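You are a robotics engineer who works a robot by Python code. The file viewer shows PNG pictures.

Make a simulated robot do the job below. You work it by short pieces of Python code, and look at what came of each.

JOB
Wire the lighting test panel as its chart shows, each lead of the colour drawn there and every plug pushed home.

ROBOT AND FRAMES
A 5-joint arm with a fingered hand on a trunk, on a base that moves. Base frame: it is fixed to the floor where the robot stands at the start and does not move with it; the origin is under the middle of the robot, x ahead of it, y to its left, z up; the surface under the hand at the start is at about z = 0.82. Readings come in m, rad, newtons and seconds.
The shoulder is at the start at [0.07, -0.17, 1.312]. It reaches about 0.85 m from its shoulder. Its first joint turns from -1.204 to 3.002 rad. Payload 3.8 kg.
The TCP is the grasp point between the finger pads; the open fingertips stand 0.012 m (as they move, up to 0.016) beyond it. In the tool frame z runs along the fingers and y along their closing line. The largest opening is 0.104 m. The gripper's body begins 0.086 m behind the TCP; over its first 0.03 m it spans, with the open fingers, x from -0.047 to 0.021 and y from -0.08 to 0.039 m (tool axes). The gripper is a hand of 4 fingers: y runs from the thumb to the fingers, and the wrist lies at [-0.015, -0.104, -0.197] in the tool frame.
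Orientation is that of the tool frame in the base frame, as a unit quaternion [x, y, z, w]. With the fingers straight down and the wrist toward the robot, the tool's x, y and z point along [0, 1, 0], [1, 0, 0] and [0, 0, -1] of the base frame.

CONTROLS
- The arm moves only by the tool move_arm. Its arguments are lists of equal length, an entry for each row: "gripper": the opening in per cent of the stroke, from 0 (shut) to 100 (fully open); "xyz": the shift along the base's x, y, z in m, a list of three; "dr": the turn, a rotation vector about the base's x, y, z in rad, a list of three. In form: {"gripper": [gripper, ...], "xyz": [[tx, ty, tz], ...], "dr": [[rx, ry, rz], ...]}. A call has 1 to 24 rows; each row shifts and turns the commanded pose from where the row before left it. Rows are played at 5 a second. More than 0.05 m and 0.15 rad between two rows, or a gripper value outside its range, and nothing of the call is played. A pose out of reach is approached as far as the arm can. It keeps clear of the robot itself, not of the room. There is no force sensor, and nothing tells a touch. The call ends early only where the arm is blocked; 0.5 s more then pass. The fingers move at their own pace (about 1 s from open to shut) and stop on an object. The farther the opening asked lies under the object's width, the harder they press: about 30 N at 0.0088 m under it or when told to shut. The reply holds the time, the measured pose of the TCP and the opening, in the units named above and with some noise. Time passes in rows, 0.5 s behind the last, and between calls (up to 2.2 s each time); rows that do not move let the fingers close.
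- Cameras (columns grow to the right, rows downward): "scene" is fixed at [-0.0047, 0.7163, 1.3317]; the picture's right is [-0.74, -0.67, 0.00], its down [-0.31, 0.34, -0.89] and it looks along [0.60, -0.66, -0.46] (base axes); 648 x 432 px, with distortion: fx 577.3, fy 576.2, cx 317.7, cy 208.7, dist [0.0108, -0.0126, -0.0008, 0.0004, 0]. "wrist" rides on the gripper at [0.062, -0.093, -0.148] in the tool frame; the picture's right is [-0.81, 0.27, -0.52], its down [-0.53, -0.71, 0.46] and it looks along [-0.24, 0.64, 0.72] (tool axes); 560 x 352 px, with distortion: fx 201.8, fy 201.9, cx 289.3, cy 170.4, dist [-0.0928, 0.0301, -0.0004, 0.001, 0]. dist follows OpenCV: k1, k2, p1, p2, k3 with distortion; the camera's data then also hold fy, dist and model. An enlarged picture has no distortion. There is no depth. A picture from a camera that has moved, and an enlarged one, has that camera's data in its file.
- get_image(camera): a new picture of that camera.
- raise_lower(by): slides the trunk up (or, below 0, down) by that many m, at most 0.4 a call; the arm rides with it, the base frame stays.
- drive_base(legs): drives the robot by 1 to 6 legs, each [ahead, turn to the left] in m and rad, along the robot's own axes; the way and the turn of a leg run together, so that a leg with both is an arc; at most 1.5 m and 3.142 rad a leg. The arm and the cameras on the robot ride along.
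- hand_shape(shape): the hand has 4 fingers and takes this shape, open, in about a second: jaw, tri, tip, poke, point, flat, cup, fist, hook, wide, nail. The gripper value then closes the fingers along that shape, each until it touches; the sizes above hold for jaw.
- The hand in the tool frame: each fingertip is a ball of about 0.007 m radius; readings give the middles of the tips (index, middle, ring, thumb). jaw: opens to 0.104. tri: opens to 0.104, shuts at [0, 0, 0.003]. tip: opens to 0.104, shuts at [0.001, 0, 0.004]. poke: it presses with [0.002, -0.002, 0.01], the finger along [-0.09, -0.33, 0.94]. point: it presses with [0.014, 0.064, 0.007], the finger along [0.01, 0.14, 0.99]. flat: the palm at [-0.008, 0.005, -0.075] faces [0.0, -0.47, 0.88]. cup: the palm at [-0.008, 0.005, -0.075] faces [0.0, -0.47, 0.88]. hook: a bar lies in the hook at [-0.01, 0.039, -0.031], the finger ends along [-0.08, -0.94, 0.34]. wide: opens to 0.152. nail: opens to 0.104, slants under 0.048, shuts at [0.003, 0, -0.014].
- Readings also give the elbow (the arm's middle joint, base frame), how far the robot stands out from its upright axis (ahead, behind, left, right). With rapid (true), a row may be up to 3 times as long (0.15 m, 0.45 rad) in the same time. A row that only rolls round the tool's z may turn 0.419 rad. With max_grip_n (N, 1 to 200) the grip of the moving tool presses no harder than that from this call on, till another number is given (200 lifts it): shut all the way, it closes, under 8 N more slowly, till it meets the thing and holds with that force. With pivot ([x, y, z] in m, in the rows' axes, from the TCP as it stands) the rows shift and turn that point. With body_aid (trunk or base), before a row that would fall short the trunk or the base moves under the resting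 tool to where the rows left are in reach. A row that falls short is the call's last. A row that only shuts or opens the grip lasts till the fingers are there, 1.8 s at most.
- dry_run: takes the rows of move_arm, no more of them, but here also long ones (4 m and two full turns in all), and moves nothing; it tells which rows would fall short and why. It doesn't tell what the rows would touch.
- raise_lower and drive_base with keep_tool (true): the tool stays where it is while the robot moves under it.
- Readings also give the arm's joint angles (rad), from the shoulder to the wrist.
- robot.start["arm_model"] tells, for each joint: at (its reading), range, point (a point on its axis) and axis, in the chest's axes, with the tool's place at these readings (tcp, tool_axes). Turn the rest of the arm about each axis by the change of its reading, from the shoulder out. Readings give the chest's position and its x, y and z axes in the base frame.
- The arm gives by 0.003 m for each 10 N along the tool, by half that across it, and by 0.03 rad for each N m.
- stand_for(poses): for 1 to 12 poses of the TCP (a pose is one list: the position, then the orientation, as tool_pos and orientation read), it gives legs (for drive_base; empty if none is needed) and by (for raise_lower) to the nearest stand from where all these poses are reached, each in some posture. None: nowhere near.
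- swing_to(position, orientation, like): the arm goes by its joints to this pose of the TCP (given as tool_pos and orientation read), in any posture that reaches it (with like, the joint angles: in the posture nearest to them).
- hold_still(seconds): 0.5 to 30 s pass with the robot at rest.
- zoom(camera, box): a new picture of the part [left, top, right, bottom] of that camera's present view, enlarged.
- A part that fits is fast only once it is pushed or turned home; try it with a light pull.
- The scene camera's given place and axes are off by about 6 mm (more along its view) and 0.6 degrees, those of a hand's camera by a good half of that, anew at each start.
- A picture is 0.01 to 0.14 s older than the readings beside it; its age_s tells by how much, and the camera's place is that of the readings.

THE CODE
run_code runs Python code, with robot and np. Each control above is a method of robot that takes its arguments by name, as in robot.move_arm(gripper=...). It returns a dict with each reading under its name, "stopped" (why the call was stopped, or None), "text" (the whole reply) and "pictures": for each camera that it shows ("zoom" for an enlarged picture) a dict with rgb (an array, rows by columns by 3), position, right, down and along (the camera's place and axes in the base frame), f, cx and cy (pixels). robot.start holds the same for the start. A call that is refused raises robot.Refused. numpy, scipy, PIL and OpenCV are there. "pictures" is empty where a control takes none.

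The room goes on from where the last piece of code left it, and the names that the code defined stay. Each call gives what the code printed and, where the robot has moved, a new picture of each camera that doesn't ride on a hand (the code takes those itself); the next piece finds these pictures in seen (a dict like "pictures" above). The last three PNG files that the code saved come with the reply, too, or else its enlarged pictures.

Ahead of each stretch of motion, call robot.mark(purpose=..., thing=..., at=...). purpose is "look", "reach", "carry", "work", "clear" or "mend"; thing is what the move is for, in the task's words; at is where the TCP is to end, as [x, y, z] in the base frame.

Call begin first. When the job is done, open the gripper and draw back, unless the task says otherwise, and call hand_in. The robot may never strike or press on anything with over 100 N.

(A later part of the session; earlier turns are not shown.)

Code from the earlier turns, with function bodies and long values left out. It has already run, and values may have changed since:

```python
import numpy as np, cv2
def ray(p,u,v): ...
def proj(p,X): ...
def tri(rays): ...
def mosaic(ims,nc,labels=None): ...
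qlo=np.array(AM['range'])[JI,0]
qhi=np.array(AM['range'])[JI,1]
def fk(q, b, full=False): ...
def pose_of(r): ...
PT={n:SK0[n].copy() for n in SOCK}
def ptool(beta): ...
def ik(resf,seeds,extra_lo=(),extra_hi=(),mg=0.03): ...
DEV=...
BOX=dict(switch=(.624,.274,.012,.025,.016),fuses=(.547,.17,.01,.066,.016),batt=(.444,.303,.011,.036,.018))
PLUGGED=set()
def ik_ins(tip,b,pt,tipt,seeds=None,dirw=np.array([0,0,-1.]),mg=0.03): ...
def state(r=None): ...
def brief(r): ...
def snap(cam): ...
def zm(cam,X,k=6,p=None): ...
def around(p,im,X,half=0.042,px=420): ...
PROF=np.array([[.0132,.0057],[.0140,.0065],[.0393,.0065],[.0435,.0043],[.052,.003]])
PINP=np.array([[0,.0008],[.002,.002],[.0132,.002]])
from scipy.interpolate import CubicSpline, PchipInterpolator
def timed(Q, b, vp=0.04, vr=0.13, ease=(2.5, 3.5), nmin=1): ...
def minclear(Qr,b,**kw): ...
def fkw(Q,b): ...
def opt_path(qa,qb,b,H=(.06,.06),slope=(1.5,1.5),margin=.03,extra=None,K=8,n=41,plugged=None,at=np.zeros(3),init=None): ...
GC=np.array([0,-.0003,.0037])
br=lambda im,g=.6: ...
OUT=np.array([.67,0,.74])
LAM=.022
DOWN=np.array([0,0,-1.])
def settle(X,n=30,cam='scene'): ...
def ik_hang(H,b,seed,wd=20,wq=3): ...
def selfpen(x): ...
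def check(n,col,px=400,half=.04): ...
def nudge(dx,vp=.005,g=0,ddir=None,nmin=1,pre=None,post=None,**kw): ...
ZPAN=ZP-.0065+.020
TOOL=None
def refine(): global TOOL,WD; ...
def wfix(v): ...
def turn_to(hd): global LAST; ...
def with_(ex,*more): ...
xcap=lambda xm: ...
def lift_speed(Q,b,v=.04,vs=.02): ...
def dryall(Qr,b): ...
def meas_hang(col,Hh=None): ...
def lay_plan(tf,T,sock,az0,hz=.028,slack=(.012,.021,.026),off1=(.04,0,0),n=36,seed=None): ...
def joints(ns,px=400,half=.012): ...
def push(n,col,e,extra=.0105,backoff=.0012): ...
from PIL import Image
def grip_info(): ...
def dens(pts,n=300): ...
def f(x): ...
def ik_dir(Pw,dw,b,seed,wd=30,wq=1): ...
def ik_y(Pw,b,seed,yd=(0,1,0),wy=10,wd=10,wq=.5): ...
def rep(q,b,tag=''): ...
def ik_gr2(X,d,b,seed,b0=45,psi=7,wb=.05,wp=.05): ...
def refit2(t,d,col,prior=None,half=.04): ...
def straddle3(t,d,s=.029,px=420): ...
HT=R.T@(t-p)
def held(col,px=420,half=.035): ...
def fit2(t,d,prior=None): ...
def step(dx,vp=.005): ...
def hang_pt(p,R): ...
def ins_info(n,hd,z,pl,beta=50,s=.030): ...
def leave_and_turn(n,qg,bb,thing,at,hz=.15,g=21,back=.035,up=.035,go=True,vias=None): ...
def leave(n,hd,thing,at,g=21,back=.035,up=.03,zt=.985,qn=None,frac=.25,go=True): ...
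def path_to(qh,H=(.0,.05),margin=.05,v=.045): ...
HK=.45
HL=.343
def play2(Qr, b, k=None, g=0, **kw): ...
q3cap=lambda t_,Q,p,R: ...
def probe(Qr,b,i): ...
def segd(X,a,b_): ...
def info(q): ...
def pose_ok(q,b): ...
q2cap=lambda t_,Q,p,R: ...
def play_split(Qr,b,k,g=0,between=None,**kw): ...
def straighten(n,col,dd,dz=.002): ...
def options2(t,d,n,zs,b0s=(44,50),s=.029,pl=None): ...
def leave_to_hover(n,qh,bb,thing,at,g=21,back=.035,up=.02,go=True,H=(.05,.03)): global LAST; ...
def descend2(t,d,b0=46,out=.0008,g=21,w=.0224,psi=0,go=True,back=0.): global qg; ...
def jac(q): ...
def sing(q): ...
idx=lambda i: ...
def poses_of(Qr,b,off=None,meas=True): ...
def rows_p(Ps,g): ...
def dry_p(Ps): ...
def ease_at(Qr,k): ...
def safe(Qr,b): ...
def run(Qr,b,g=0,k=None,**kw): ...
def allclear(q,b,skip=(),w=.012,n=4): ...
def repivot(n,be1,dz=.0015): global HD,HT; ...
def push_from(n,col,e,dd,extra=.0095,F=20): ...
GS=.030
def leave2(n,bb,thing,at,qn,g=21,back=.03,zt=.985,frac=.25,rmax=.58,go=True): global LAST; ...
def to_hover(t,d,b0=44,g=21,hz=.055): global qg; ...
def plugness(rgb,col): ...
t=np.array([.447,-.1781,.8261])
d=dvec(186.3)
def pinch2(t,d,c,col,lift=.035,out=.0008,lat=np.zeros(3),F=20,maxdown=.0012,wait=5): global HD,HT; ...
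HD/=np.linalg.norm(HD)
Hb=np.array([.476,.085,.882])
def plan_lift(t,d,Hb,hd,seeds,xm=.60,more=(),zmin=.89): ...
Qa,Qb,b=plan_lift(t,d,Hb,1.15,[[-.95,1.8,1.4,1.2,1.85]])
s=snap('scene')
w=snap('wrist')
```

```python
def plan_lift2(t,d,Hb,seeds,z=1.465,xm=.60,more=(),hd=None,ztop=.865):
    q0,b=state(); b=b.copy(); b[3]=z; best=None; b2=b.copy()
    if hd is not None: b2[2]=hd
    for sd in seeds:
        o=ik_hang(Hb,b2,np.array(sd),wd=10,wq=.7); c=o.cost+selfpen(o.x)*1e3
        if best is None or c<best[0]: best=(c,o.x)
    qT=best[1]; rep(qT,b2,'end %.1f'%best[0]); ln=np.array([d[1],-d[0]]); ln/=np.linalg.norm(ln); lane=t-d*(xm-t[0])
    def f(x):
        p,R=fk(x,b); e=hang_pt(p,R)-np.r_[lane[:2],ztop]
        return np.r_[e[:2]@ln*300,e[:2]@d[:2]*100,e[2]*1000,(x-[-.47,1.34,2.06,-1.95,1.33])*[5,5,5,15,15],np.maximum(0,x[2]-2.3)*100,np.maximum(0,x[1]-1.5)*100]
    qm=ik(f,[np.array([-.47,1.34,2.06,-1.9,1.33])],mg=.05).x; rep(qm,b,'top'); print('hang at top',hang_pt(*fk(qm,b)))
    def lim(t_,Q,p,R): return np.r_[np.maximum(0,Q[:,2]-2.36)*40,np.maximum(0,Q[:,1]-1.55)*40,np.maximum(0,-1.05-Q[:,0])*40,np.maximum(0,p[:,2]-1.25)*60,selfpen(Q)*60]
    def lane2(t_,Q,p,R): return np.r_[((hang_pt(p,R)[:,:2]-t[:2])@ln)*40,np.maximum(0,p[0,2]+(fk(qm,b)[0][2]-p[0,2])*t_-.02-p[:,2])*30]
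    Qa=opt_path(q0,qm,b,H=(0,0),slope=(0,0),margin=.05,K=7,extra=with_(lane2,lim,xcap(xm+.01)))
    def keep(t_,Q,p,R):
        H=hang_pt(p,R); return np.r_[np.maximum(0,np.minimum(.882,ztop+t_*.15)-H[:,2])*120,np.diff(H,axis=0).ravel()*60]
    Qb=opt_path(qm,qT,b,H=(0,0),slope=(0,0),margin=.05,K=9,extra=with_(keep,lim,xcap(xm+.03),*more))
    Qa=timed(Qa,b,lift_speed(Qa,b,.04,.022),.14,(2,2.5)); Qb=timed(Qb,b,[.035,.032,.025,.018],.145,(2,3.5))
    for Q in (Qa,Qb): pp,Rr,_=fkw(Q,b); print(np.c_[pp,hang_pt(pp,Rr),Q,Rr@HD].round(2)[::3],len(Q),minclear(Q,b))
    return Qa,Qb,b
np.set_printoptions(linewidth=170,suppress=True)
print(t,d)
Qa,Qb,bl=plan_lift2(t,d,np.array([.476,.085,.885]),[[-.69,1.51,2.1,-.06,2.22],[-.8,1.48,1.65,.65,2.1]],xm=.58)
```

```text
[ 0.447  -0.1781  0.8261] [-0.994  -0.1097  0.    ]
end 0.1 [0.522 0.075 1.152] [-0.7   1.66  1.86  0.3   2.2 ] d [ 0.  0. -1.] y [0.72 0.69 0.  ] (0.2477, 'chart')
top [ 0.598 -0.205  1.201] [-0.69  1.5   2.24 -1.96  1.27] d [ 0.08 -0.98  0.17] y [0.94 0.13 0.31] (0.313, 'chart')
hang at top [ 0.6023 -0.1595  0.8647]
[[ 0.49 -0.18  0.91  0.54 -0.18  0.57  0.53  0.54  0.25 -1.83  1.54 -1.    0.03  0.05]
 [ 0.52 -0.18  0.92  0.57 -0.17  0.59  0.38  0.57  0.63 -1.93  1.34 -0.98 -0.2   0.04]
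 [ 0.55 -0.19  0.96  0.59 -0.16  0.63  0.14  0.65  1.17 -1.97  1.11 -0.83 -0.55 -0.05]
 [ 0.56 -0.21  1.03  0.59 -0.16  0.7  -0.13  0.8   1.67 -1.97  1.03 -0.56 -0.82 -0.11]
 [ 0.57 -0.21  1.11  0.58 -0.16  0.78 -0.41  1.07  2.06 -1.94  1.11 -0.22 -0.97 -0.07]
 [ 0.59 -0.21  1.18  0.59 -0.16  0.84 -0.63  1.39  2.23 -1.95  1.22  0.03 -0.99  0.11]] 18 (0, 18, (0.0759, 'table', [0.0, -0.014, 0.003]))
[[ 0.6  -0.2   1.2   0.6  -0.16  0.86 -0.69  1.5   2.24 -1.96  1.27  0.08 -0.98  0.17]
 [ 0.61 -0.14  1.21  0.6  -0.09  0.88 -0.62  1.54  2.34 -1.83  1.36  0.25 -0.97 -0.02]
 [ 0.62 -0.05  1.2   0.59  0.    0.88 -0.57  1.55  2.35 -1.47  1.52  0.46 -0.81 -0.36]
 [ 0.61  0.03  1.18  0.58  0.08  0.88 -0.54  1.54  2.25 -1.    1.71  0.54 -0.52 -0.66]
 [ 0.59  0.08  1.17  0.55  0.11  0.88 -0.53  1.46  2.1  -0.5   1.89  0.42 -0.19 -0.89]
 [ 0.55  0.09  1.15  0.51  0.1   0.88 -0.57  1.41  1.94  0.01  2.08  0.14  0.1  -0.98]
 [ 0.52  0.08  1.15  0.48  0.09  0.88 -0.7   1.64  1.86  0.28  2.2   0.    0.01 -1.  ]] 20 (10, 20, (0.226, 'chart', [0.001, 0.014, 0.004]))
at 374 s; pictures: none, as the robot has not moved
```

```python
def dry_virtual(Qs,b):
    # dry run from the present pose, thinning the earlier parts
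    q0,bn=state(); Q=np.concatenate(Qs); n=len(Q); out=[]
    na=len(Qs[0]); 
    idx=np.r_[np.linspace(0,na-1,max(25-(n-na),3)).round().astype(int),np.arange(na+1,n)] if n-na<22 else np.linspace(0,n-1,25).round().astype(int)
    idx=np.unique(idx)[:25] if len(np.unique(idx))<=25 else np.linspace(0,n-1,25).round().astype(int)
    Ps=poses_of(Q[idx],bn); return robot.dry_run(**rows_p(Ps,0))['text'].split('\n')[0][:300]
print(dryall(Qa,state()[1])); print(dry_virtual([Qa,Qb],bl))
Qa2,Qb2,bl=plan_lift2(t,d,np.array([.476,.085,.885]),[[-.69,1.51,2.1,-.06,2.22],[-.8,1.48,1.65,.65,2.1]],xm=.58,hd=1.15)
print(dry_virtual([Qa2,Qb2],bl))
```

```text
every row is in reach
would fall short: row 3, 4 (row 3: joint 4 at its end (1 is at the shoulder); short by 0.114 m and 0.576 rad; another posture of the arm reaches the last pose; with body_aid the robot looks for a place from which the rows are in reach)
end 0.2 [0.507 0.121 1.152] [-0.99  1.84  1.32  1.26  1.72] d [-0.01  0.   -1.  ] y [-0.27  0.96  0.  ] (0.1866, 'chart')
top [ 0.598 -0.205  1.201] [-0.69  1.5   2.24 -1.96  1.27] d [ 0.08 -0.98  0.17] y [0.94 0.13 0.31] (0.313, 'chart')
hang at top [ 0.6023 -0.1595  0.8647]
[[ 0.49 -0.18  0.91  0.54 -0.18  0.57  0.53  0.54  0.25 -1.83  1.54 -1.    0.03  0.05]
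 [ 0.52 -0.18  0.92  0.57 -0.17  0.59  0.38  0.57  0.63 -1.93  1.34 -0.98 -0.2   0.04]
 [ 0.55 -0.19  0.96  0.59 -0.16  0.63  0.14  0.65  1.17 -1.97  1.11 -0.83 -0.55 -0.05]
 [ 0.56 -0.21  1.03  0.59 -0.16  0.7  -0.13  0.8   1.67 -1.97  1.03 -0.56 -0.82 -0.11]
 [ 0.57 -0.21  1.11  0.58 -0.16  0.78 -0.41  1.07  2.06 -1.94  1.11 -0.22 -0.97 -0.07]
 [ 0.59 -0.21  1.18  0.59 -0.16  0.84 -0.63  1.39  2.23 -1.95  1.22  0.03 -0.99  0.11]] 18 (0, 18, (0.0759, 'table', [0.0, -0.014, 0.003]))
[[ 0.6  -0.2   1.2   0.6  -0.16  0.86 -0.69  1.5   2.24 -1.96  1.27  0.08 -0.98  0.17]
 [ 0.61 -0.14  1.21  0.61 -0.09  0.88 -0.61  1.54  2.31 -1.8   1.3   0.27 -0.96  0.01]
 [ 0.63 -0.05  1.2   0.61  0.    0.88 -0.54  1.55  2.3  -1.4   1.37  0.53 -0.81 -0.25]
 [ 0.65  0.03  1.19  0.61  0.07  0.88 -0.5   1.55  2.13 -0.84  1.47  0.69 -0.52 -0.51]
 [ 0.65  0.06  1.18  0.6   0.08  0.88 -0.48  1.5   1.9  -0.25  1.59  0.65 -0.2  -0.73]
 [ 0.63  0.06  1.17  0.58  0.06  0.88 -0.44  1.33  1.66  0.3   1.7   0.48  0.15 -0.87]
 [ 0.59  0.03  1.17  0.54  0.01  0.88 -0.38  1.14  1.41  0.85  1.81  0.26  0.5  -0.82]
 [ 0.54 -0.01  1.17  0.5  -0.04  0.88 -0.46  1.16  1.33  1.16  1.84  0.1   0.59 -0.8 ]
 [ 0.52 -0.06  1.16  0.48 -0.08  0.88 -0.71  1.47  1.33  1.22  1.78  0.03  0.33 -0.94]
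 [ 0.52 -0.08  1.15  0.48 -0.1   0.89 -0.94  1.78  1.32  1.25  1.73 -0.    0.06 -1.  ]] 30 (14, 30, (0.1881, 'chart', [-0.028, 0.025, -0.037]))
would fall short: row 15, 16 (row 15: the arm can't take that pose from this posture; short by 0.019 m and 0.192 rad; another posture of the arm reaches the last pose; with body_aid the robot looks for a place from which the rows are in reach)
at 374 s; pictures: scene
```

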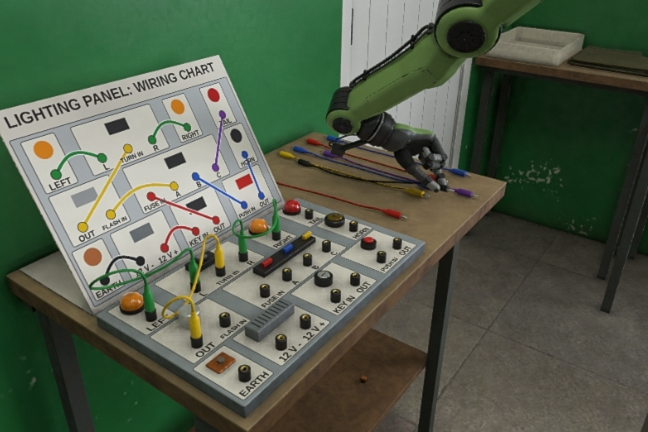

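```python
for hd in (.77,.87,.97,1.07,1.15):
    print(hd,[ins_info('VM',hd,z,PLUGGED,be) for z in (1.465,1.42) for be in (44,50)])
    b2=bl.copy(); b2[2]=hd
    for wd,wq in ((10,.7),(3,1.5)):
        o=ik_hang(np.array([.476,.085,.885]),b2,np.array([-.6,1.4,1.9,.1,2.0]),wd=wd,wq=wq); rep(o.x,b2,'  %.1f'%o.cost)
    hd_=ptool(np.radians(47)); o=ik_ins(PT['VM']-[0,0,.0134],b2,hd_,GC+hd_*.03,[np.array([0,.3,1.3,-.3,1.4]),np.array([-.6,1.,1.4,.2,1.9])],mg=.05); print('   ins',o.x.round(2),round(o.cost,2))
```

```text
0.77 ['x', 'x', 'x', 'x']
  0.0 [0.522 0.075 1.152] [-0.7   1.66  1.86  0.3   2.2 ] d [ 0.  0. -1.] y [0.72 0.7  0.  ] (0.2474, 'chart')
  0.1 [0.523 0.08  1.154] [-0.66  1.57  1.87  0.28  2.13] d [ 0.04  0.07 -1.  ] y [0.73 0.68 0.08] (0.25, 'chart')
   ins [-0.05 -0.15  1.25 -0.21  0.88] 0.0
0.87 ['99:13batt', '96:9batt', '99:13batt', '96:9batt']
  0.1 [0.523 0.089 1.152] [-0.75  1.71  1.67  0.62  2.09] d [ 0.  0. -1.] y [0.48 0.87 0.  ] (0.2359, 'chart')
  0.5 [0.523 0.093 1.154] [-0.71  1.62  1.68  0.62  2.05] d [ 0.01  0.08 -1.  ] y [0.51 0.85 0.08] (0.2381, 'chart')
   ins [-0.09 -0.06  1.3  -0.22  0.99] 0.0
0.97 ['101:13batt', '99:9batt', '101:13batt', '99:9batt']
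  0.2 [0.521 0.101 1.152] [-0.81  1.74  1.52  0.88  1.98] d [-0.  0. -1.] y [0.24 0.97 0.  ] (0.2322, 'chart')
  1.0 [0.519 0.104 1.154] [-0.76  1.65  1.53  0.87  1.98] d [-0.03  0.09 -1.  ] y [0.3  0.95 0.08] (0.2344, 'chart')
   ins [-0.13  0.03  1.34 -0.22  1.1 ] 0.0
1.07 ['104:13batt', '102:9batt', '104:13batt', '102:9batt']
  0.4 [0.515 0.112 1.152] [-0.89  1.78  1.4   1.1   1.85] d [-0.  0. -1.] y [-0.03  1.    0.  ] (0.2023, 'chart')
  1.6 [0.513 0.114 1.155] [-0.82  1.66  1.41  1.09  1.9 ] d [-0.07  0.08 -0.99] y [0.1  0.99 0.07] (0.2029, 'chart')
   ins [-0.18  0.13  1.38 -0.2   1.21] 0.0
1.15 ['107:14batt', '106:9batt', '107:14batt', '106:9batt']
  0.5 [0.507 0.121 1.152] [-0.98  1.84  1.32  1.26  1.72] d [-0.01  0.   -1.  ] y [-0.27  0.96  0.01] (0.1866, 'chart')
  2.1 [0.506 0.12  1.155] [-0.88  1.66  1.32  1.25  1.84] d [-0.12  0.07 -0.99] y [-0.05  1.    0.08] (0.184, 'chart')
   ins [-0.23  0.21  1.39 -0.18  1.3 ] 0.0
at 374 s; pictures: none, as the robot has not moved
```

```python
v=zm('scene',np.array([.70,-.15,.83]),4); v2=zm('scene',np.array([.52,-.18,.83]),4)
Image.fromarray(mosaic([br(v['rgb'],.7),br(v2['rgb'],.7)],2)).save('m.png')
```

```text
at 374 s; pictures: m.png
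```

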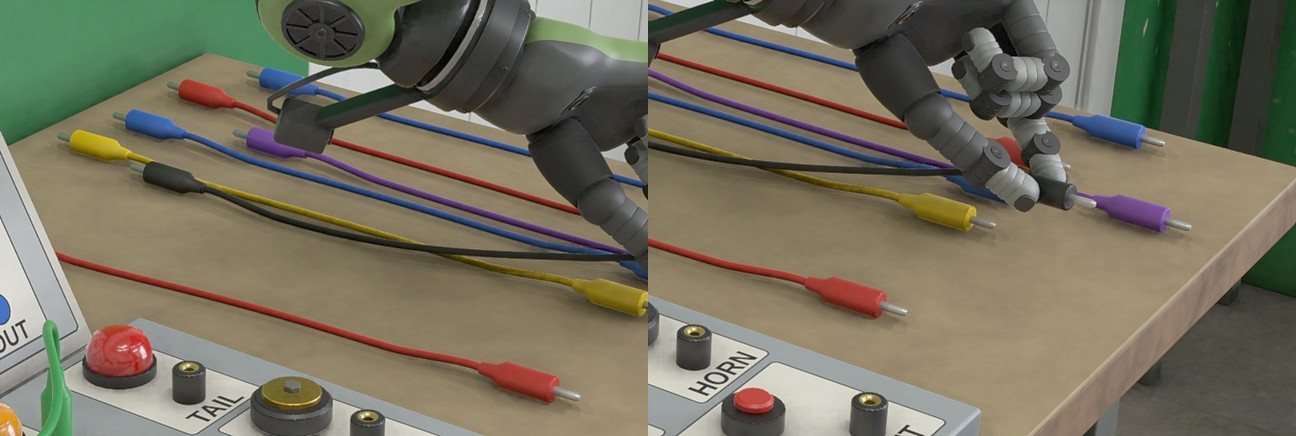

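```python
Hb=np.array([.476,.085,.885])
Qa,Qb,bl=plan_lift2(t+[0,.012,0],d,Hb,[[-.7,1.6,1.6,.7,2.05]],xm=.58,hd=.97)
ok=safe(Qa,state()[1]) is not None
if ok:
    robot.mark(purpose='carry',thing='black lead, lifted clear of the table',at=[float(x) for x in fk(Qa[-1],bl)[0]])
    LAST=robot.raise_lower(by=float(1.465-state()[1][3])); brief(LAST)
    q0,b=state(); Qa=Qa+(q0-Qa[0])*np.linspace(1,0,len(Qa))[:,None]
    run(Qa,b,0); grip_info(); print(state())
s=snap('scene'); w=snap('wrist'); Image.fromarray(mosaic([s['rgb'],w['rgb']],2)).save('m.png')
```

```text
end 0.0 [0.521 0.101 1.152] [-0.81  1.74  1.52  0.88  1.98] d [-0.  0. -1.] y [0.24 0.97 0.  ] (0.2322, 'chart')
top [ 0.592 -0.195  1.2  ] [-0.69  1.5   2.28 -1.96  1.29] d [ 0.1  -0.99  0.14] y [0.94 0.14 0.31] (0.3152, 'chart')
hang at top [ 0.595  -0.1487  0.8648]
[[ 0.49 -0.18  0.91  0.54 -0.18  0.57  0.53  0.54  0.25 -1.83  1.54 -1.    0.03  0.05]
 [ 0.52 -0.17  0.92  0.56 -0.15  0.59  0.4   0.55  0.62 -1.93  1.33 -0.98 -0.2   0.05]
 [ 0.55 -0.18  0.96  0.59 -0.15  0.63  0.16  0.63  1.16 -1.97  1.11 -0.83 -0.55 -0.05]
 [ 0.56 -0.19  1.02  0.59 -0.15  0.7  -0.11  0.78  1.67 -1.97  1.03 -0.56 -0.82 -0.13]
 [ 0.57 -0.2   1.11  0.59 -0.15  0.78 -0.38  1.05  2.06 -1.93  1.13 -0.22 -0.97 -0.12]
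 [ 0.59 -0.2   1.18  0.59 -0.15  0.85 -0.62  1.39  2.25 -1.94  1.25  0.04 -1.    0.06]] 18 (0, 18, (0.0759, 'table', [0.0, -0.014, 0.003]))
[[ 0.59 -0.2   1.2   0.59 -0.15  0.86 -0.69  1.5   2.28 -1.96  1.29  0.1  -0.99  0.14]
 [ 0.61 -0.13  1.21  0.6  -0.08  0.88 -0.62  1.54  2.34 -1.8   1.36  0.27 -0.96 -0.04]
 [ 0.63 -0.04  1.2   0.61  0.01  0.88 -0.55  1.55  2.29 -1.39  1.48  0.5  -0.8  -0.34]
 [ 0.65  0.03  1.18  0.61  0.07  0.88 -0.51  1.54  2.13 -0.85  1.62  0.6  -0.51 -0.61]
 [ 0.64  0.07  1.17  0.59  0.09  0.88 -0.48  1.46  1.92 -0.29  1.75  0.53 -0.18 -0.83]
 [ 0.61  0.07  1.16  0.56  0.07  0.88 -0.46  1.32  1.71  0.24  1.88  0.33  0.17 -0.93]
 [ 0.56  0.04  1.16  0.52  0.03  0.88 -0.52  1.28  1.57  0.68  1.97  0.1   0.37 -0.93]
 [ 0.54  0.    1.15  0.49 -0.01  0.88 -0.73  1.59  1.54  0.84  1.99  0.01  0.13 -0.99]
 [ 0.53 -0.01  1.15  0.48 -0.01  0.88 -0.81  1.74  1.52  0.88  1.98 -0.    0.   -1.  ]] 25 (13, 25, (0.1918, 'chart', [-0.028, 0.025, -0.037]))
in reach with offset [0, 0, 0] 18
t 375.1 stop None p [ 0.4868 -0.1752  0.9058] w 0.0074 q [ 0.532  0.539  0.255 -1.838  1.536] b [ 0.0013 -0.0016  0.7686  1.4651] model err [ 0.3  1.8 -0.8] [ 1.4 -0.9 -1.3]
in reach with offset [0, 0, 0] 18
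t 379.0 stop None p [ 0.5916 -0.1951  1.2008] w 0.0062 q [-0.693  1.501  2.276 -1.955  1.297] b [0.0005 0.0004 0.7686 1.4685] model err [-0.4  0.2 -1.5] [2.4 2.4 3. ]
t 379.0 w 0.0062 [ 1.3 10.4  3.7] [  0.5 -11.2   3.2] gap 21.6 dOUT 0.9
(array([-0.693,  1.501,  2.276, -1.955,  1.297]), array([0.0005, 0.0004, 0.7686, 1.4685]))
at 380 s; pictures: scene, m.png
```

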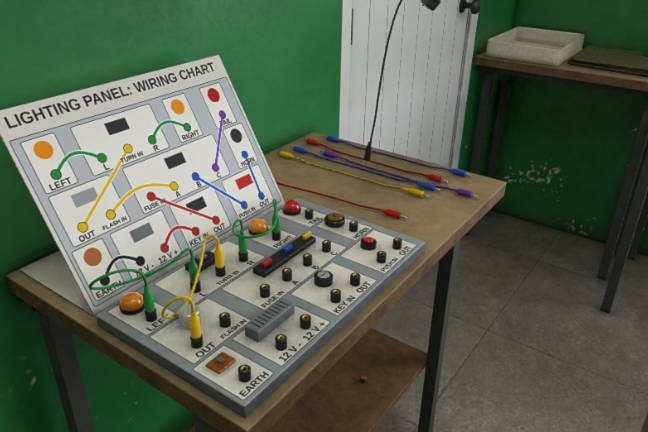

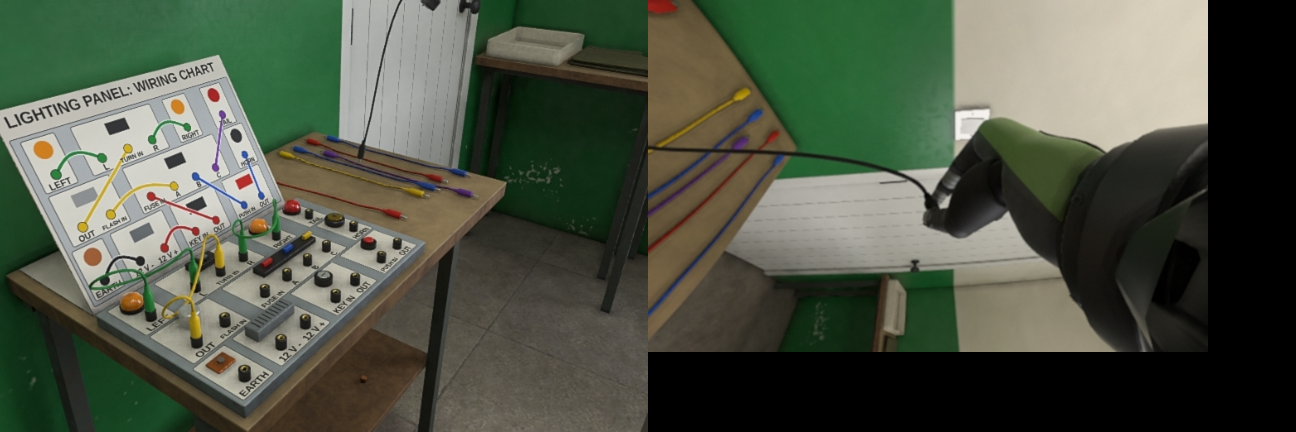

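```python
def plan_reorient(Hb,hd,seeds,wl=60,q2m=1.55,q3m=2.36,zmin=.882,wd=10,wq=.7,more=(),K=9):
    q0,b=state(); best=None; b2=b.copy(); b2[2]=hd if hd is not None else b[2]
    for sd in seeds:
        o=ik_hang(Hb,b2,np.array(sd),wd=wd,wq=wq); c=o.cost+selfpen(o.x)*1e3
        if best is None or c<best[0]: best=(c,o.x)
    qT=best[1]; rep(qT,b2,'end %.1f'%best[0]); H0=hang_pt(*fk(q0,b)); H1=hang_pt(*fk(qT,b)); u=(H1-H0)[:2]; L=np.linalg.norm(u); u/=L
    def ex(t_,Q,p,R):
        H=hang_pt(p,R); s=np.clip((H[:,:2]-H0[:2])@u,0,L); dev=H[:,:2]-H0[:2]-s[:,None]*u
        cap=q2m+np.maximum(0,Q[:,3]+.3)*.35
        return np.r_[np.maximum(0,np.minimum(zmin,H0[2]+t_*.15)-H[:,2])*120,np.diff(H,axis=0).ravel()*60,dev.ravel()*wl/6,np.maximum(0,Q[:,2]-q3m)*40,np.maximum(0,Q[:,1]-cap)*40,np.maximum(0,-1.05-Q[:,0])*40,np.maximum(0,p[:,2]-1.25)*60,selfpen(Q)*60]
    Q=opt_path(q0,qT,b,H=(0,0),slope=(0,0),margin=.05,K=K,extra=with_(ex,*more)); Qb=timed(Q,b,[.035,.032,.025,.018],.145,(2,3.5))
    pp,Rr,_=fkw(Qb,b); print(np.c_[pp,hang_pt(pp,Rr),Qb,Rr@HD].round(2)[::3],len(Qb),minclear(Qb,b)); return Qb,b
Qb,b=plan_reorient(Hb,.97,[[-.7,1.6,1.6,.7,2.05]],wl=150,wd=5,wq=1.2)
print(safe(Qb,b) is not None)
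```

```text
end 0.0 [0.521 0.101 1.152] [-0.81  1.72  1.53  0.87  1.99] d [-0.01  0.01 -1.  ] y [0.26 0.96 0.01] (0.2333, 'chart')
[[ 0.59 -0.2   1.2   0.59 -0.15  0.87 -0.69  1.5   2.28 -1.96  1.3   0.1  -0.99  0.14]
 [ 0.59 -0.18  1.22  0.59 -0.14  0.88 -0.65  1.52  2.32 -1.92  1.    0.27 -0.92  0.29]
 [ 0.6  -0.15  1.23  0.58 -0.12  0.89 -0.61  1.54  2.35 -1.8   0.58  0.56 -0.71  0.44]
 [ 0.62 -0.09  1.23  0.59 -0.08  0.88 -0.56  1.52  2.36 -1.51  0.24  0.82 -0.39  0.42]
 [ 0.61 -0.    1.22  0.57 -0.    0.88 -0.5   1.5   2.38 -1.15  0.15  0.94 -0.13  0.32]
 [ 0.6   0.08  1.22  0.56  0.07  0.88 -0.48  1.53  2.29 -0.66  0.23  0.97  0.14  0.2 ]
 [ 0.58  0.11  1.21  0.53  0.1   0.88 -0.51  1.62  2.1  -0.08  0.42  0.91  0.41  0.01]
 [ 0.55  0.1   1.2   0.51  0.07  0.88 -0.58  1.73  1.88  0.47  0.69  0.75  0.59 -0.29]
 [ 0.53  0.05  1.19  0.49  0.02  0.89 -0.68  1.83  1.7   0.82  1.02  0.56  0.53 -0.63]
 [ 0.53  0.02  1.17  0.48 -0.01  0.89 -0.77  1.86  1.6   0.9   1.37  0.4   0.28 -0.87]
 [ 0.53  0.    1.16  0.48 -0.01  0.89 -0.8   1.79  1.55  0.89  1.73  0.2   0.09 -0.98]
 [ 0.53 -0.    1.15  0.48 -0.01  0.89 -0.81  1.72  1.53  0.87  1.97  0.01  0.02 -1.  ]] 35 (34, 35, (0.2385, 'chart', [-0.03, 0.025, -0.085]))
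in reach with offset [1.5, 1.5, -1.5] 35
True
at 382 s; pictures: scene
```

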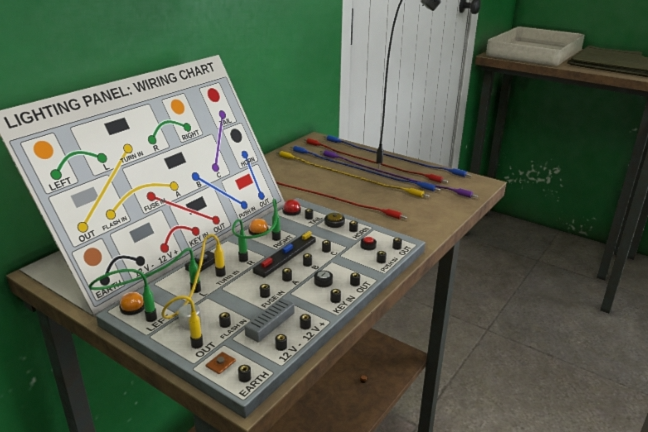

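```python
Qb,b=plan_reorient(Hb,.91,[[-.7,1.6,1.6,.7,2.05]],wl=15,wd=5,wq=1.2,more=[xcap(.585)])
print(ins_info('VM',.91,1.465,PLUGGED,50), safe(Qb,b) is not None)
```

```text
end 0.0 [0.523 0.094 1.152] [-0.77  1.7   1.61  0.72  2.05] d [-0.    0.01 -1.  ] y [0.41 0.91 0.01] (0.2341, 'chart')
[[ 0.59 -0.2   1.2   0.59 -0.15  0.87 -0.69  1.5   2.28 -1.96  1.3   0.1  -0.99  0.14]
 [ 0.6  -0.14  1.22  0.59 -0.09  0.88 -0.63  1.54  2.36 -1.81  1.1   0.36 -0.92  0.15]
 [ 0.62 -0.04  1.21  0.59 -0.    0.88 -0.54  1.55  2.36 -1.4   1.01  0.68 -0.73 -0.02]
 [ 0.62  0.04  1.2   0.58  0.07  0.88 -0.5   1.55  2.24 -0.9   1.15  0.83 -0.47 -0.3 ]
 [ 0.62  0.08  1.18  0.56  0.1   0.88 -0.5   1.55  2.04 -0.34  1.37  0.79 -0.18 -0.59]
 [ 0.59  0.07  1.17  0.53  0.08  0.88 -0.59  1.61  1.82  0.21  1.65  0.53  0.03 -0.85]
 [ 0.55  0.04  1.16  0.5   0.03  0.88 -0.72  1.68  1.66  0.6   1.94  0.15  0.04 -0.99]
 [ 0.53  0.02  1.15  0.48  0.02  0.88 -0.77  1.7   1.61  0.72  2.05 -0.    0.01 -1.  ]] 22 (11, 22, (0.2228, 'chart', [0.001, 0.014, 0.004]))
in reach with offset [1.5, 1.5, -1.5] 22
97:9batt True
at 382 s; pictures: scene
```

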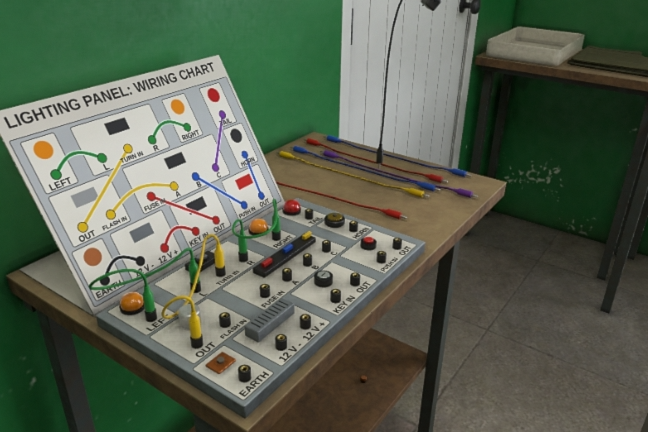

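```python
robot.mark(purpose='carry',thing='black lead to the panel',at=[.523,.094,1.152])
if run(Qb,b,0):
    grip_info(); turn_to(.91); Hh=hang_pt(*pose_of(LAST)); print('settle',settle(Hh+[0,0,.03])); tf,df=meas_hang('k')
```

```text
in reach with offset [1.5, 1.5, -1.5] 22
t 387.0 stop None p [0.5321 0.0178 1.1512] w 0.0067 q [-0.775  1.709  1.607  0.721  2.051] b [0.0006 0.0003 0.7686 1.468 ] model err [-0.9 -0.5 -0.4] [ 2.6  0.9 -0.6]
t 387.0 w 0.0067 [ 1.3 10.9  4.3] [  1.7 -11.3   2.8] gap 22.3 dOUT 0.8
t 388.8 stop None p [0.5235 0.0937 1.1507] w 0.0064 q [-0.771  1.705  1.606  0.731  2.053] b [ 0.0003 -0.0005  0.911   1.4645] model err [-0.2  0.6  0.8] [-0.8  0.5  0.1]
settle 11
in wrist True [290.2637 292.3763]
hang 8.5 [0.4749 0.0985 0.8727] [ 0.0242  0.0026 -0.9997] vs model [ -2.  14. -11.] [(67, 0.16, [0.0, -0.0]), (121, 0.06, [0.0, -0.0])]
at 391 s; pictures: scene, m.png
```

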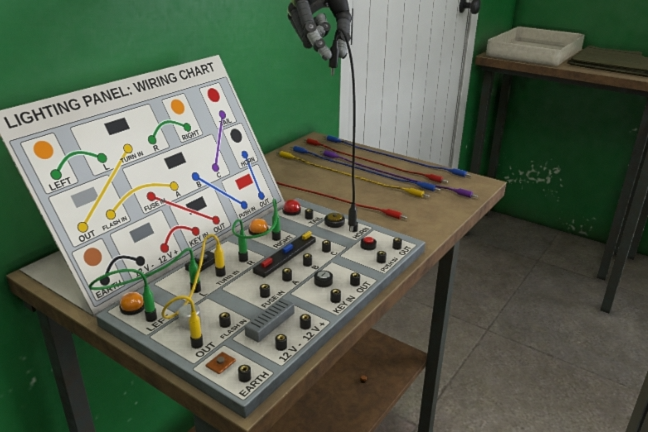

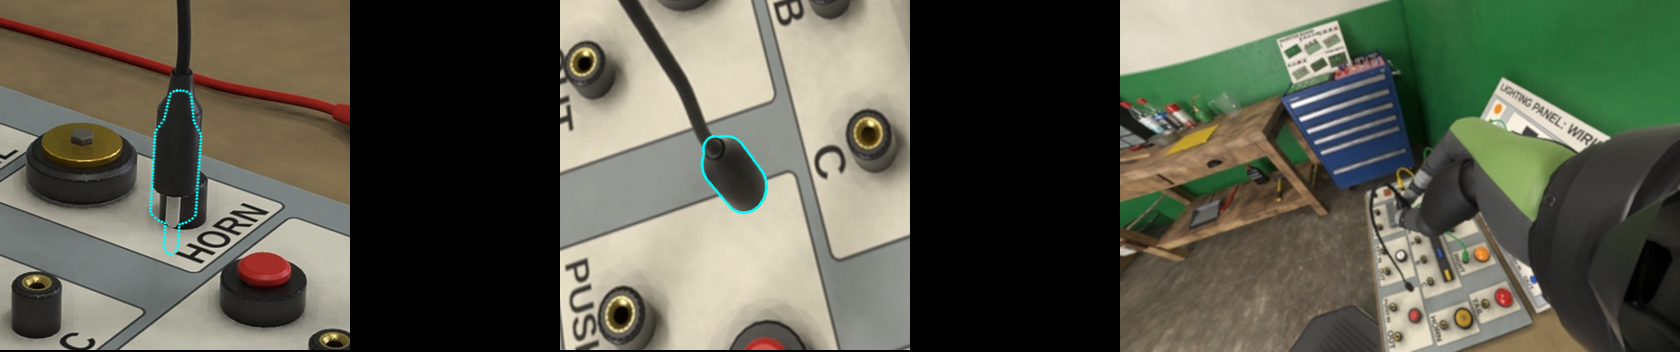

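```python
tf=np.array([.4755,.0955,.881]); print(DEV,BOX)
TT=np.array([.466,.083,ZPAN])
Qr,b=lay_plan(tf,TT,'VM',88,slack=(.016,.034,.052),seed=[-.1,0,1.3,-.2,1.0]); print(selfpen(Qr).max(), safe(Qr[:25],b) is not None, dryall(Qr,b))
```

```text
{'lampL': (0.611, 0.405, 0.018, 0.026), 'lampR': (0.639, 0.145, 0.018, 0.026), 'lampT': (0.649, 0.055, 0.018, 0.026), 'can': (0.527, 0.371, 0.014, 0.02), 'horn': (0.564, 0.035, 0.018, 0.016), 'key': (0.458, 0.1825, 0.014, 0.0125), 'button': (0.472, 0.057, 0.013, 0.017), 'plate': (0.435, 0.395, 0.018, 0.007), 'key2': (0.458, 0.1825, 0.009, 0.0142), 'lever': (0.626, 0.276, 0.008, 0.0145)} {'switch': (0.626, 0.2755, 0.0115, 0.024, 0.0095), 'fuses': (0.547, 0.17, 0.01, 0.066, 0.016), 'batt': (0.444, 0.303, 0.011, 0.036, 0.018)}
end r 0.270 az 114 tool az 100 [-0.1489 -0.0237  1.5559 -0.4529  0.9788]
[[ 0.52  0.09  1.15 -0.77  1.7   1.61  0.73  2.05 -0.01  0.01 -1.  ]
 [ 0.52  0.09  1.14 -0.79  1.69  1.62  0.68  2.05  0.   -0.01 -1.  ]
 [ 0.52  0.09  1.12 -0.82  1.68  1.65  0.61  2.04  0.01 -0.04 -1.  ]
 [ 0.51  0.08  1.11 -0.84  1.66  1.67  0.54  2.04  0.02 -0.07 -1.  ]
 [ 0.51  0.11  1.1  -0.74  1.44  1.79  0.29  2.01  0.04  0.05 -1.  ]
 [ 0.51  0.13  1.09 -0.64  1.18  1.89  0.03  1.95  0.07  0.13 -0.99]
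 [ 0.51  0.16  1.07 -0.52  0.88  1.97 -0.27  1.84  0.09  0.16 -0.98]
 [ 0.51  0.2   1.04 -0.36  0.54  2.   -0.6   1.61  0.06  0.09 -0.99]
 [ 0.49  0.24  1.02 -0.23  0.32  1.94 -0.75  1.39  0.02  0.03 -1.  ]
 [ 0.47  0.29  1.   -0.16  0.17  1.84 -0.71  1.22  0.01  0.03 -1.  ]
 [ 0.44  0.31  0.97 -0.14  0.06  1.71 -0.62  1.1  -0.01  0.01 -1.  ]
 [ 0.41  0.32  0.93 -0.14 -0.01  1.6  -0.5   1.01 -0.    0.   -1.  ]
 [ 0.4   0.32  0.92 -0.15 -0.02  1.56 -0.45  0.98  0.    0.   -1.  ]]
path error 0.001031908321564203 25 (24, 25, (0.0512, 'batt', [0.001, 0.014, 0.004]))
in reach with offset [0, 0, 0] 25
0.0 True every row is in reach
at 391 s; pictures: scene
```

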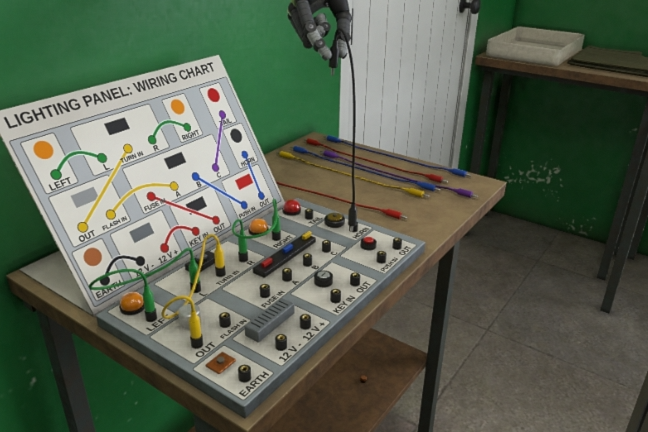

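```python
robot.mark(purpose='carry',thing='black plug to socket 12 V-',at=[float(x) for x in fk(Qr[-1],b)[0]])
run(Qr,b,0); grip_info(); e=check('VM','k')
a_=np.array(Image.open('m.png')); v=zm('scene',np.array([.45,.2,.86]),3); Image.fromarray(mosaic([a_,br(v['rgb'],.75)],2)).save('m.png')
```

```text
in reach with offset [0, 0, 0] 25
t 396.4 stop None p [0.4023 0.3204 0.9146] w 0.0058 q [-0.147 -0.023  1.548 -0.445  0.979] b [ 0.0004 -0.0003  0.9112  1.4645] model err [ 0.1 -0.3 -0.5] [-1.3  0.2 -0.6]
t 396.4 w 0.0058 [ 0.5 10.8  5.2] [  1.1 -11.6   2.2] gap 22.6 dOUT 1.8
refine ['VP', 'EARTH'] cost 1.4 tool-reading mm [0.3 0.7 1.2]
held [-0.0217  0.0006  0.0259] [-0.7504 -0.0038  0.661 ] beta 48.6 out 1.8 s 31.5 y 1.1 [(60, 0.35, [-1.0, 0.5]), (43, 0.11, [0.2, -0.3])]
tip-VM [ 2.3 -0.4 26.8] dir [ 0.015 -0.086 -0.996] tips [0.0005, 0.0108, 0.0052] [0.0011, -0.0116, 0.0022]
at 397 s; pictures: scene, m.png
```

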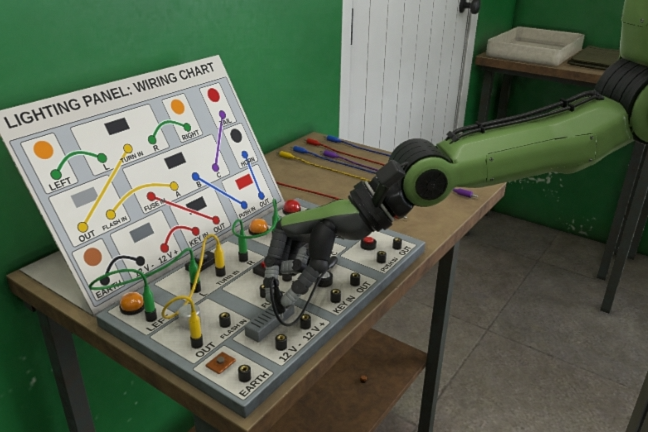

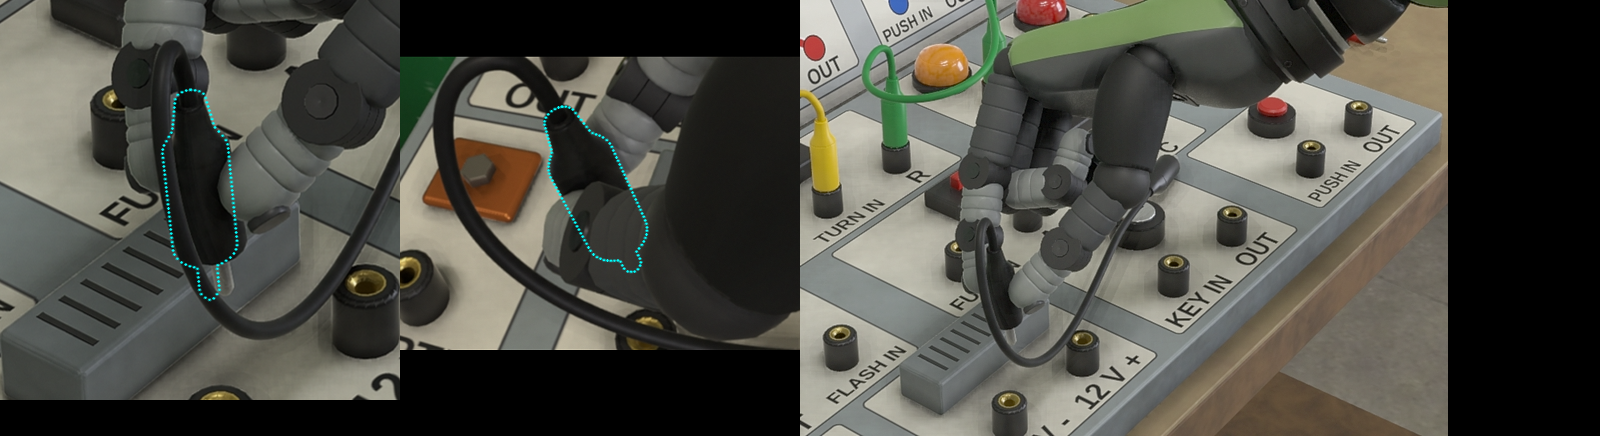

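```python
X=PT['VM']+[0,0,.04]
vs=zm('scene',X,6); vw=wfix(zm('wrist',X,5))
Image.fromarray(mosaic([br(vs['rgb'],.55),br(vw['rgb'],.55)],2)).save('m.png')
```

```text
at 397 s; pictures: m.png
```

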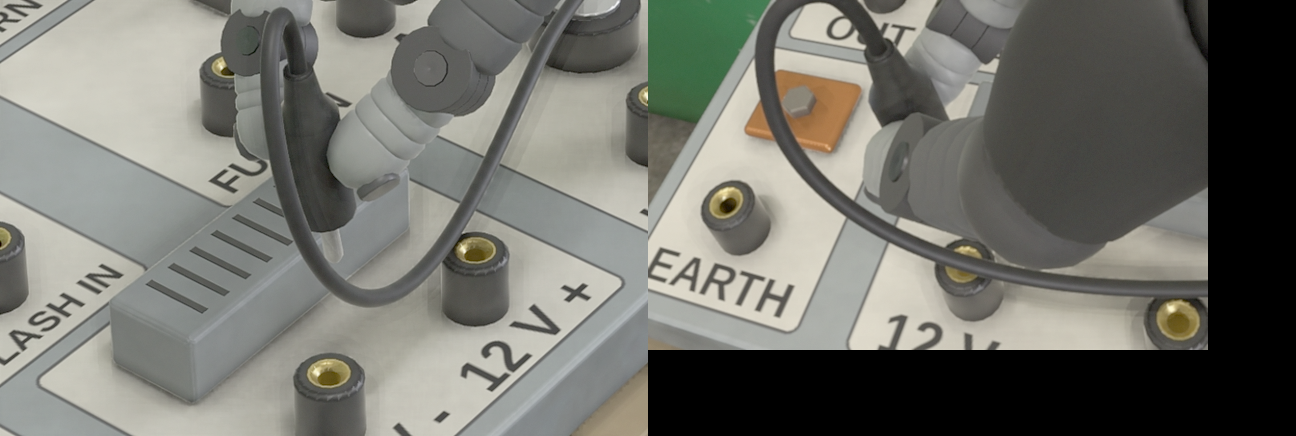

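```python
print(PROF,PINP)
tail,er=tri([ray(vs,296,71),ray(vw,232,47)]); print('tail',tail-PT['VM'],er)
cs=np.array([(296,40),(280,14),(268,60),(275,140),(295,220),(330,280),(375,298),(420,275),(465,210),(510,110),(550,35)]); cw=np.array([(210,20),(170,-2),(125,30),(117,90),(140,150),(200,210),(280,253),(360,278),(450,290),(555,289)])
cwd=np.stack([np.interp(np.linspace(0,len(cw)-1,200),np.arange(len(cw)),cw[:,j]) for j in (0,1)],1)
for c_ in cs:
    r1=ray(vs,*c_); res=[tri([r1,ray(vw,*q)]) for q in cwd]; er=np.array([r[1][0] for r in res]); loc=[i for i in range(1,199) if er[i]<=er[i-1] and er[i]<=er[i+1] and er[i]<.001]
    print(c_,[((res[i][0]-PT['VM'])*1000).round(0) for i in loc])
p,R=TOOL; ft=np.array(LAST['fingertips']); m=(ft[0]+ft[3])/2+[0,.0004,0]
o_,dr=ray(vs,336,259); 
for s_ in np.linspace(-.006,.006,5):
    X=o_+dr*((PT['VM']+[0,0,.027]-o_)@dr+s_); dd=(X-tail); L=np.linalg.norm(dd); dd/=L; tt=R.T@(X-p); dt=R.T@dd; c=tt-dt*((tt-m)@dt)
    print(((X-PT['VM'])*1000).round(1),'L %.1f'%(L*1000),dd.round(3),'tool d',dt.round(3),'beta %.1f'%np.degrees(np.arctan2(-dt[0],dt[2])),'y %.1f out %.1f'%((c-m)[1]*1000,(c-m)@OUT*1000))
```

```text
[[0.0132 0.0057]
 [0.014  0.0065]
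 [0.0393 0.0065]
 [0.0435 0.0043]
 [0.052  0.003 ]] [[0.     0.0008]
 [0.002  0.002 ]
 [0.0132 0.002 ]]
tail [0.0027 0.0042 0.0775] [np.float64(0.0004499472053064152), np.float64(0.0004499472053062841)]
[296  40] [array([-8., 14., 94.])]
[280  14] [array([-1., 10., 95.])]
[268  60] [array([-3., 17., 89.])]
[275 140] [array([-10.,  22.,  77.])]
[295 220] [array([-14.,  21.,  59.])]
[330 280] [array([-13.,  12.,  38.])]
[375 298] [array([-9., -5., 22.])]
[420 275] [array([ -2., -25.,  12.])]
[465 210] [array([ -6., -34.,  26.])]
[510 110] [array([-24., -29.,  64.])]
[550  35] [array([-33., -31.,  84.])]
[-4.   0.8 32.3] L 45.8 [-0.147 -0.075 -0.986] tool d [-0.714 -0.16   0.681] beta 46.3 y -0.4 out 3.4
[-2.3 -0.8 30.4] L 47.6 [-0.105 -0.106 -0.989] tool d [-0.744 -0.126  0.657] beta 48.5 y 0.3 out 2.7
[-0.6 -2.4 28.6] L 49.5 [-0.067 -0.135 -0.989] tool d [-0.769 -0.093  0.632] beta 50.6 y 0.9 out 2.0
[ 1.1 -4.  26.7] L 51.5 [-0.031 -0.161 -0.986] tool d [-0.791 -0.063  0.609] beta 52.4 y 1.5 out 1.4
[ 2.8 -5.6 24.8] L 53.6 [ 0.002 -0.185 -0.983] tool d [-0.81  -0.035  0.586] beta 54.1 y 2.0 out 0.8
at 397 s; pictures: none, as the robot has not moved
```

```python
def set_held(tipw,dw):
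    global HT,HD
    p,R=TOOL; HT=R.T@(tipw-p); HD=R.T@(dw/np.linalg.norm(dw)); print('beta %.1f'%np.degrees(np.arctan2(-HD[0],HD[2])),HT,HD)
tipw=PT['VM']+np.array([.0013,-.0042,.0264]); set_held(tipw,tipw-tail); e=tipw-PT['VM']
q0,b=state(); p,R=fk(q0,b); o=ik_ins(p+R@HT+[-e[0],-e[1],.004-e[2]],b,HD,HT,[q0],dirw=R@HD+(DOWN-TOOL[1]@HD)*.9,mg=.01); print(o.x,allclear(o.x,b,['VM']))
o=ik_ins(PT['VM']-[0,0,.0134],b,HD,HT,[q0],mg=.01); print(o.x,allclear(o.x,b,['VM']))
robot.mark(purpose='carry',thing='black plug to socket 12 V-',at=[float(x) for x in np.array(LAST['tool_pos'])-e+[0,0,.004]])
nudge(np.array([-e[0],-e[1],.004-e[2]]),vp=.010,ddir=(DOWN-TOOL[1]@HD)*.9); grip_info(); refine()
X=PT['VM']+[0,0,.022]; vs=zm('scene',X,6); vw=wfix(zm('wrist',X,5))
Image.fromarray(mosaic([br(vs['rgb'],.55),br(vw['rgb'],.55)],2)).save('m.png')
p,R=TOOL; print('pred tip',(p+R@HT-PT['VM'])*1000,proj(vs,p+R@HT),proj(vs,p+R@(HT-HD*.052)),proj(vw,p+R@(HT-HD*.052)),'socket',proj(vs,PT['VM']))
```

```text
beta 52.6 [-0.0243 -0.0004  0.0246] [-0.7928 -0.0597  0.6066]
[-0.1481 -0.0238  1.3601 -0.1214  1.0571] [(0.028, 'batt', [-0.028, 0.025, -0.037]), (0.0332, 'VP', [-0.027, 0.016, -0.039]), (0.042, 'panel', [0.0, -0.013, 0.003]), (0.0576, 'KIN', [-0.028, 0.002, -0.097])]
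[-0.1214 -0.0218  1.2551 -0.0279  1.0668] [(0.0107, 'batt', [-0.028, 0.025, -0.037]), (0.0162, 'VP', [-0.027, 0.016, -0.039]), (0.0252, 'panel', [0.0, -0.013, 0.003]), (0.0396, 'KIN', [-0.028, 0.002, -0.097])]
t 398.0 stop None p [0.4003 0.3208 0.8925] w 0.0058 q [-0.148 -0.023  1.365 -0.131  1.058] b [ 0.0005 -0.0002  0.9112  1.4645] model err [-0.   0.9 -0.3] [ 3.2  0.5 -1.9]
t 398.0 w 0.0058 [ 0.5 10.8  5.2] [ -0.2 -11.3   2.1] gap 22.3 dOUT 2.8
refine ['EARTH'] cost 0.3 tool-reading mm [-0.5 -0.5  0.7]
pred tip [-0.5378  0.0089  4.1114] [327.5453 287.9251] [317.1125  85.3005] [219.8421  59.664 ] socket [326.2037 302.2634]
at 398 s; pictures: scene, m.png
```

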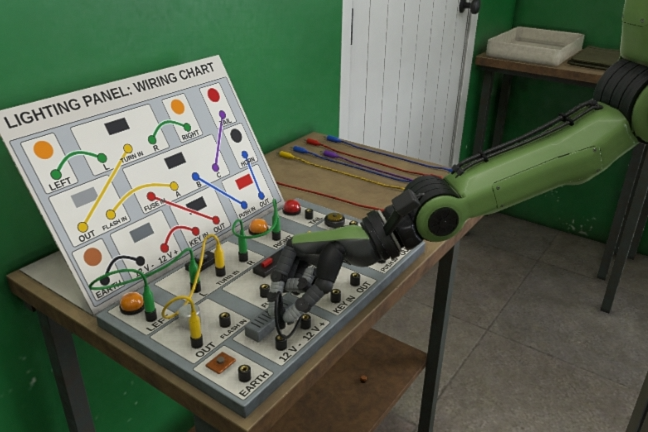

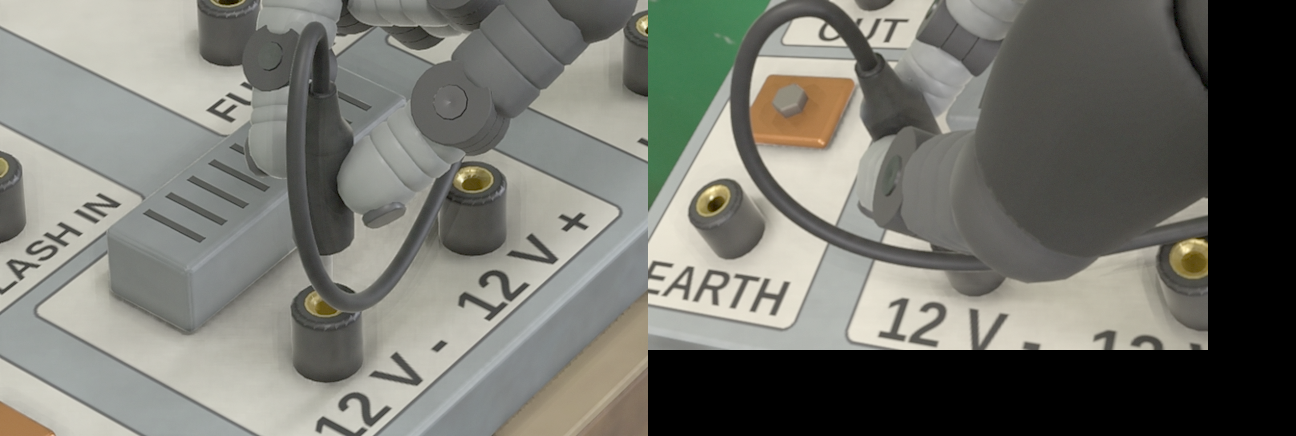

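```python
def cord3(cs,cw,vs,vw,ref):
    cw=np.array(cw,float); cwd=CubicSpline(np.arange(len(cw)),cw)(np.linspace(0,len(cw)-1,300))
    for c_ in cs:
        r1=ray(vs,*c_); res=[tri([r1,ray(vw,*q)]) for q in cwd]; er=np.array([r[1][0] for r in res]); loc=[i for i in range(1,299) if er[i]<=er[i-1] and er[i]<=er[i+1] and er[i]<.0012]
        print(c_,[((res[i][0]-ref)*1000).round(0).tolist() for i in loc])
cord3([(297,70),(296,150),(303,230),(312,265),(322,285),(336,300),(352,305),(385,288),(420,235),(450,175)],[(215,45),(175,8),(125,20),(92,85),(105,155),(150,210),(220,248),(300,262),(345,261),(460,243),(555,225)],vs,vw,PT['VM'])
tail,er=tri([ray(vs,320,88),ray(vw,222,62)]); print('tail',(tail-PT['VM'])*1000,er)
im=around(vs,br(vs['rgb'],.5),PT['VM']+[0,0,.006],.016,600); Image.fromarray(im).save('m.png')
```

```text
(297, 70) [[3.0, 4.0, 60.0], [-8.0, 13.0, 70.0]]
(296, 150) [[-15.0, 21.0, 59.0]]
(303, 230) [[-18.0, 23.0, 43.0]]
(312, 265) [[-19.0, 21.0, 33.0]]
(322, 285) [[-19.0, 18.0, 27.0]]
(336, 300) [[-18.0, 14.0, 20.0], [30.0, -31.0, -36.0]]
(352, 305) [[-15.0, 7.0, 13.0], [11.0, -18.0, -18.0]]
(385, 288) [[-10.0, -8.0, 5.0]]
(420, 235) [[-21.0, -7.0, 25.0], [-6.0, -22.0, 8.0]]
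(450, 175) [[-31.0, -6.0, 46.0], [5.0, -43.0, 5.0]]
tail [-0.4432  0.5378 55.5395] [np.float64(0.00017930640285968467), np.float64(0.00017930640285969803)]
at 398 s; pictures: m.png
```

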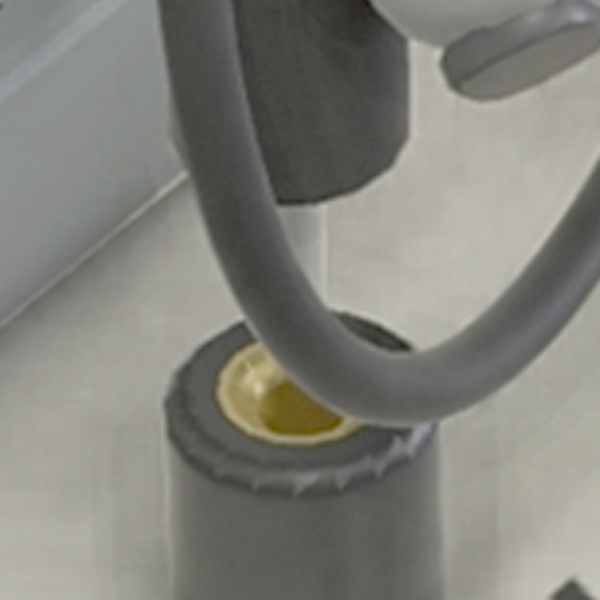

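```python
e=np.array([-.0003,.0001,.0038]); z_before=LAST['tool_pos'][2]
dp=push('VM','k',e); a_=np.array(Image.open('m.png')); j=joints(['VM'],400)
X=PT['VM']+[0,0,.018]; vs=zm('scene',X,6)
Image.fromarray(mosaic([j,br(vs['rgb'],.55)],2)).save('m.png'); grip_info(); print('tail if home',proj(vs,PT['VM']+[0,0,.052-.0134]))
```

```text
t 399.9 stop None p [0.4001 0.3181 0.8728] w 0.0061 q [-0.113 -0.019  1.227 -0.002  1.063] b [-0.0012 -0.0013  0.9111  1.4649] model err [ 0.2 -0.1  0.7] [2.4 0.9 1.7]
VM depth mm 14.81 lean [ 0.003 -0.007] [(34, 0.15, [0.0, -0.0])]
hand moved 20.1 of 27.7 [0.0016, 0.0099, 0.0052] [0.0018, -0.0097, 0.0019]
t 399.9 w 0.0061 [1.6 9.9 5.2] [ 1.8 -9.7  1.9] gap 19.9 dOUT 2.3
tail if home [321.3227 137.3827]
at 400 s; pictures: scene, m.png
```

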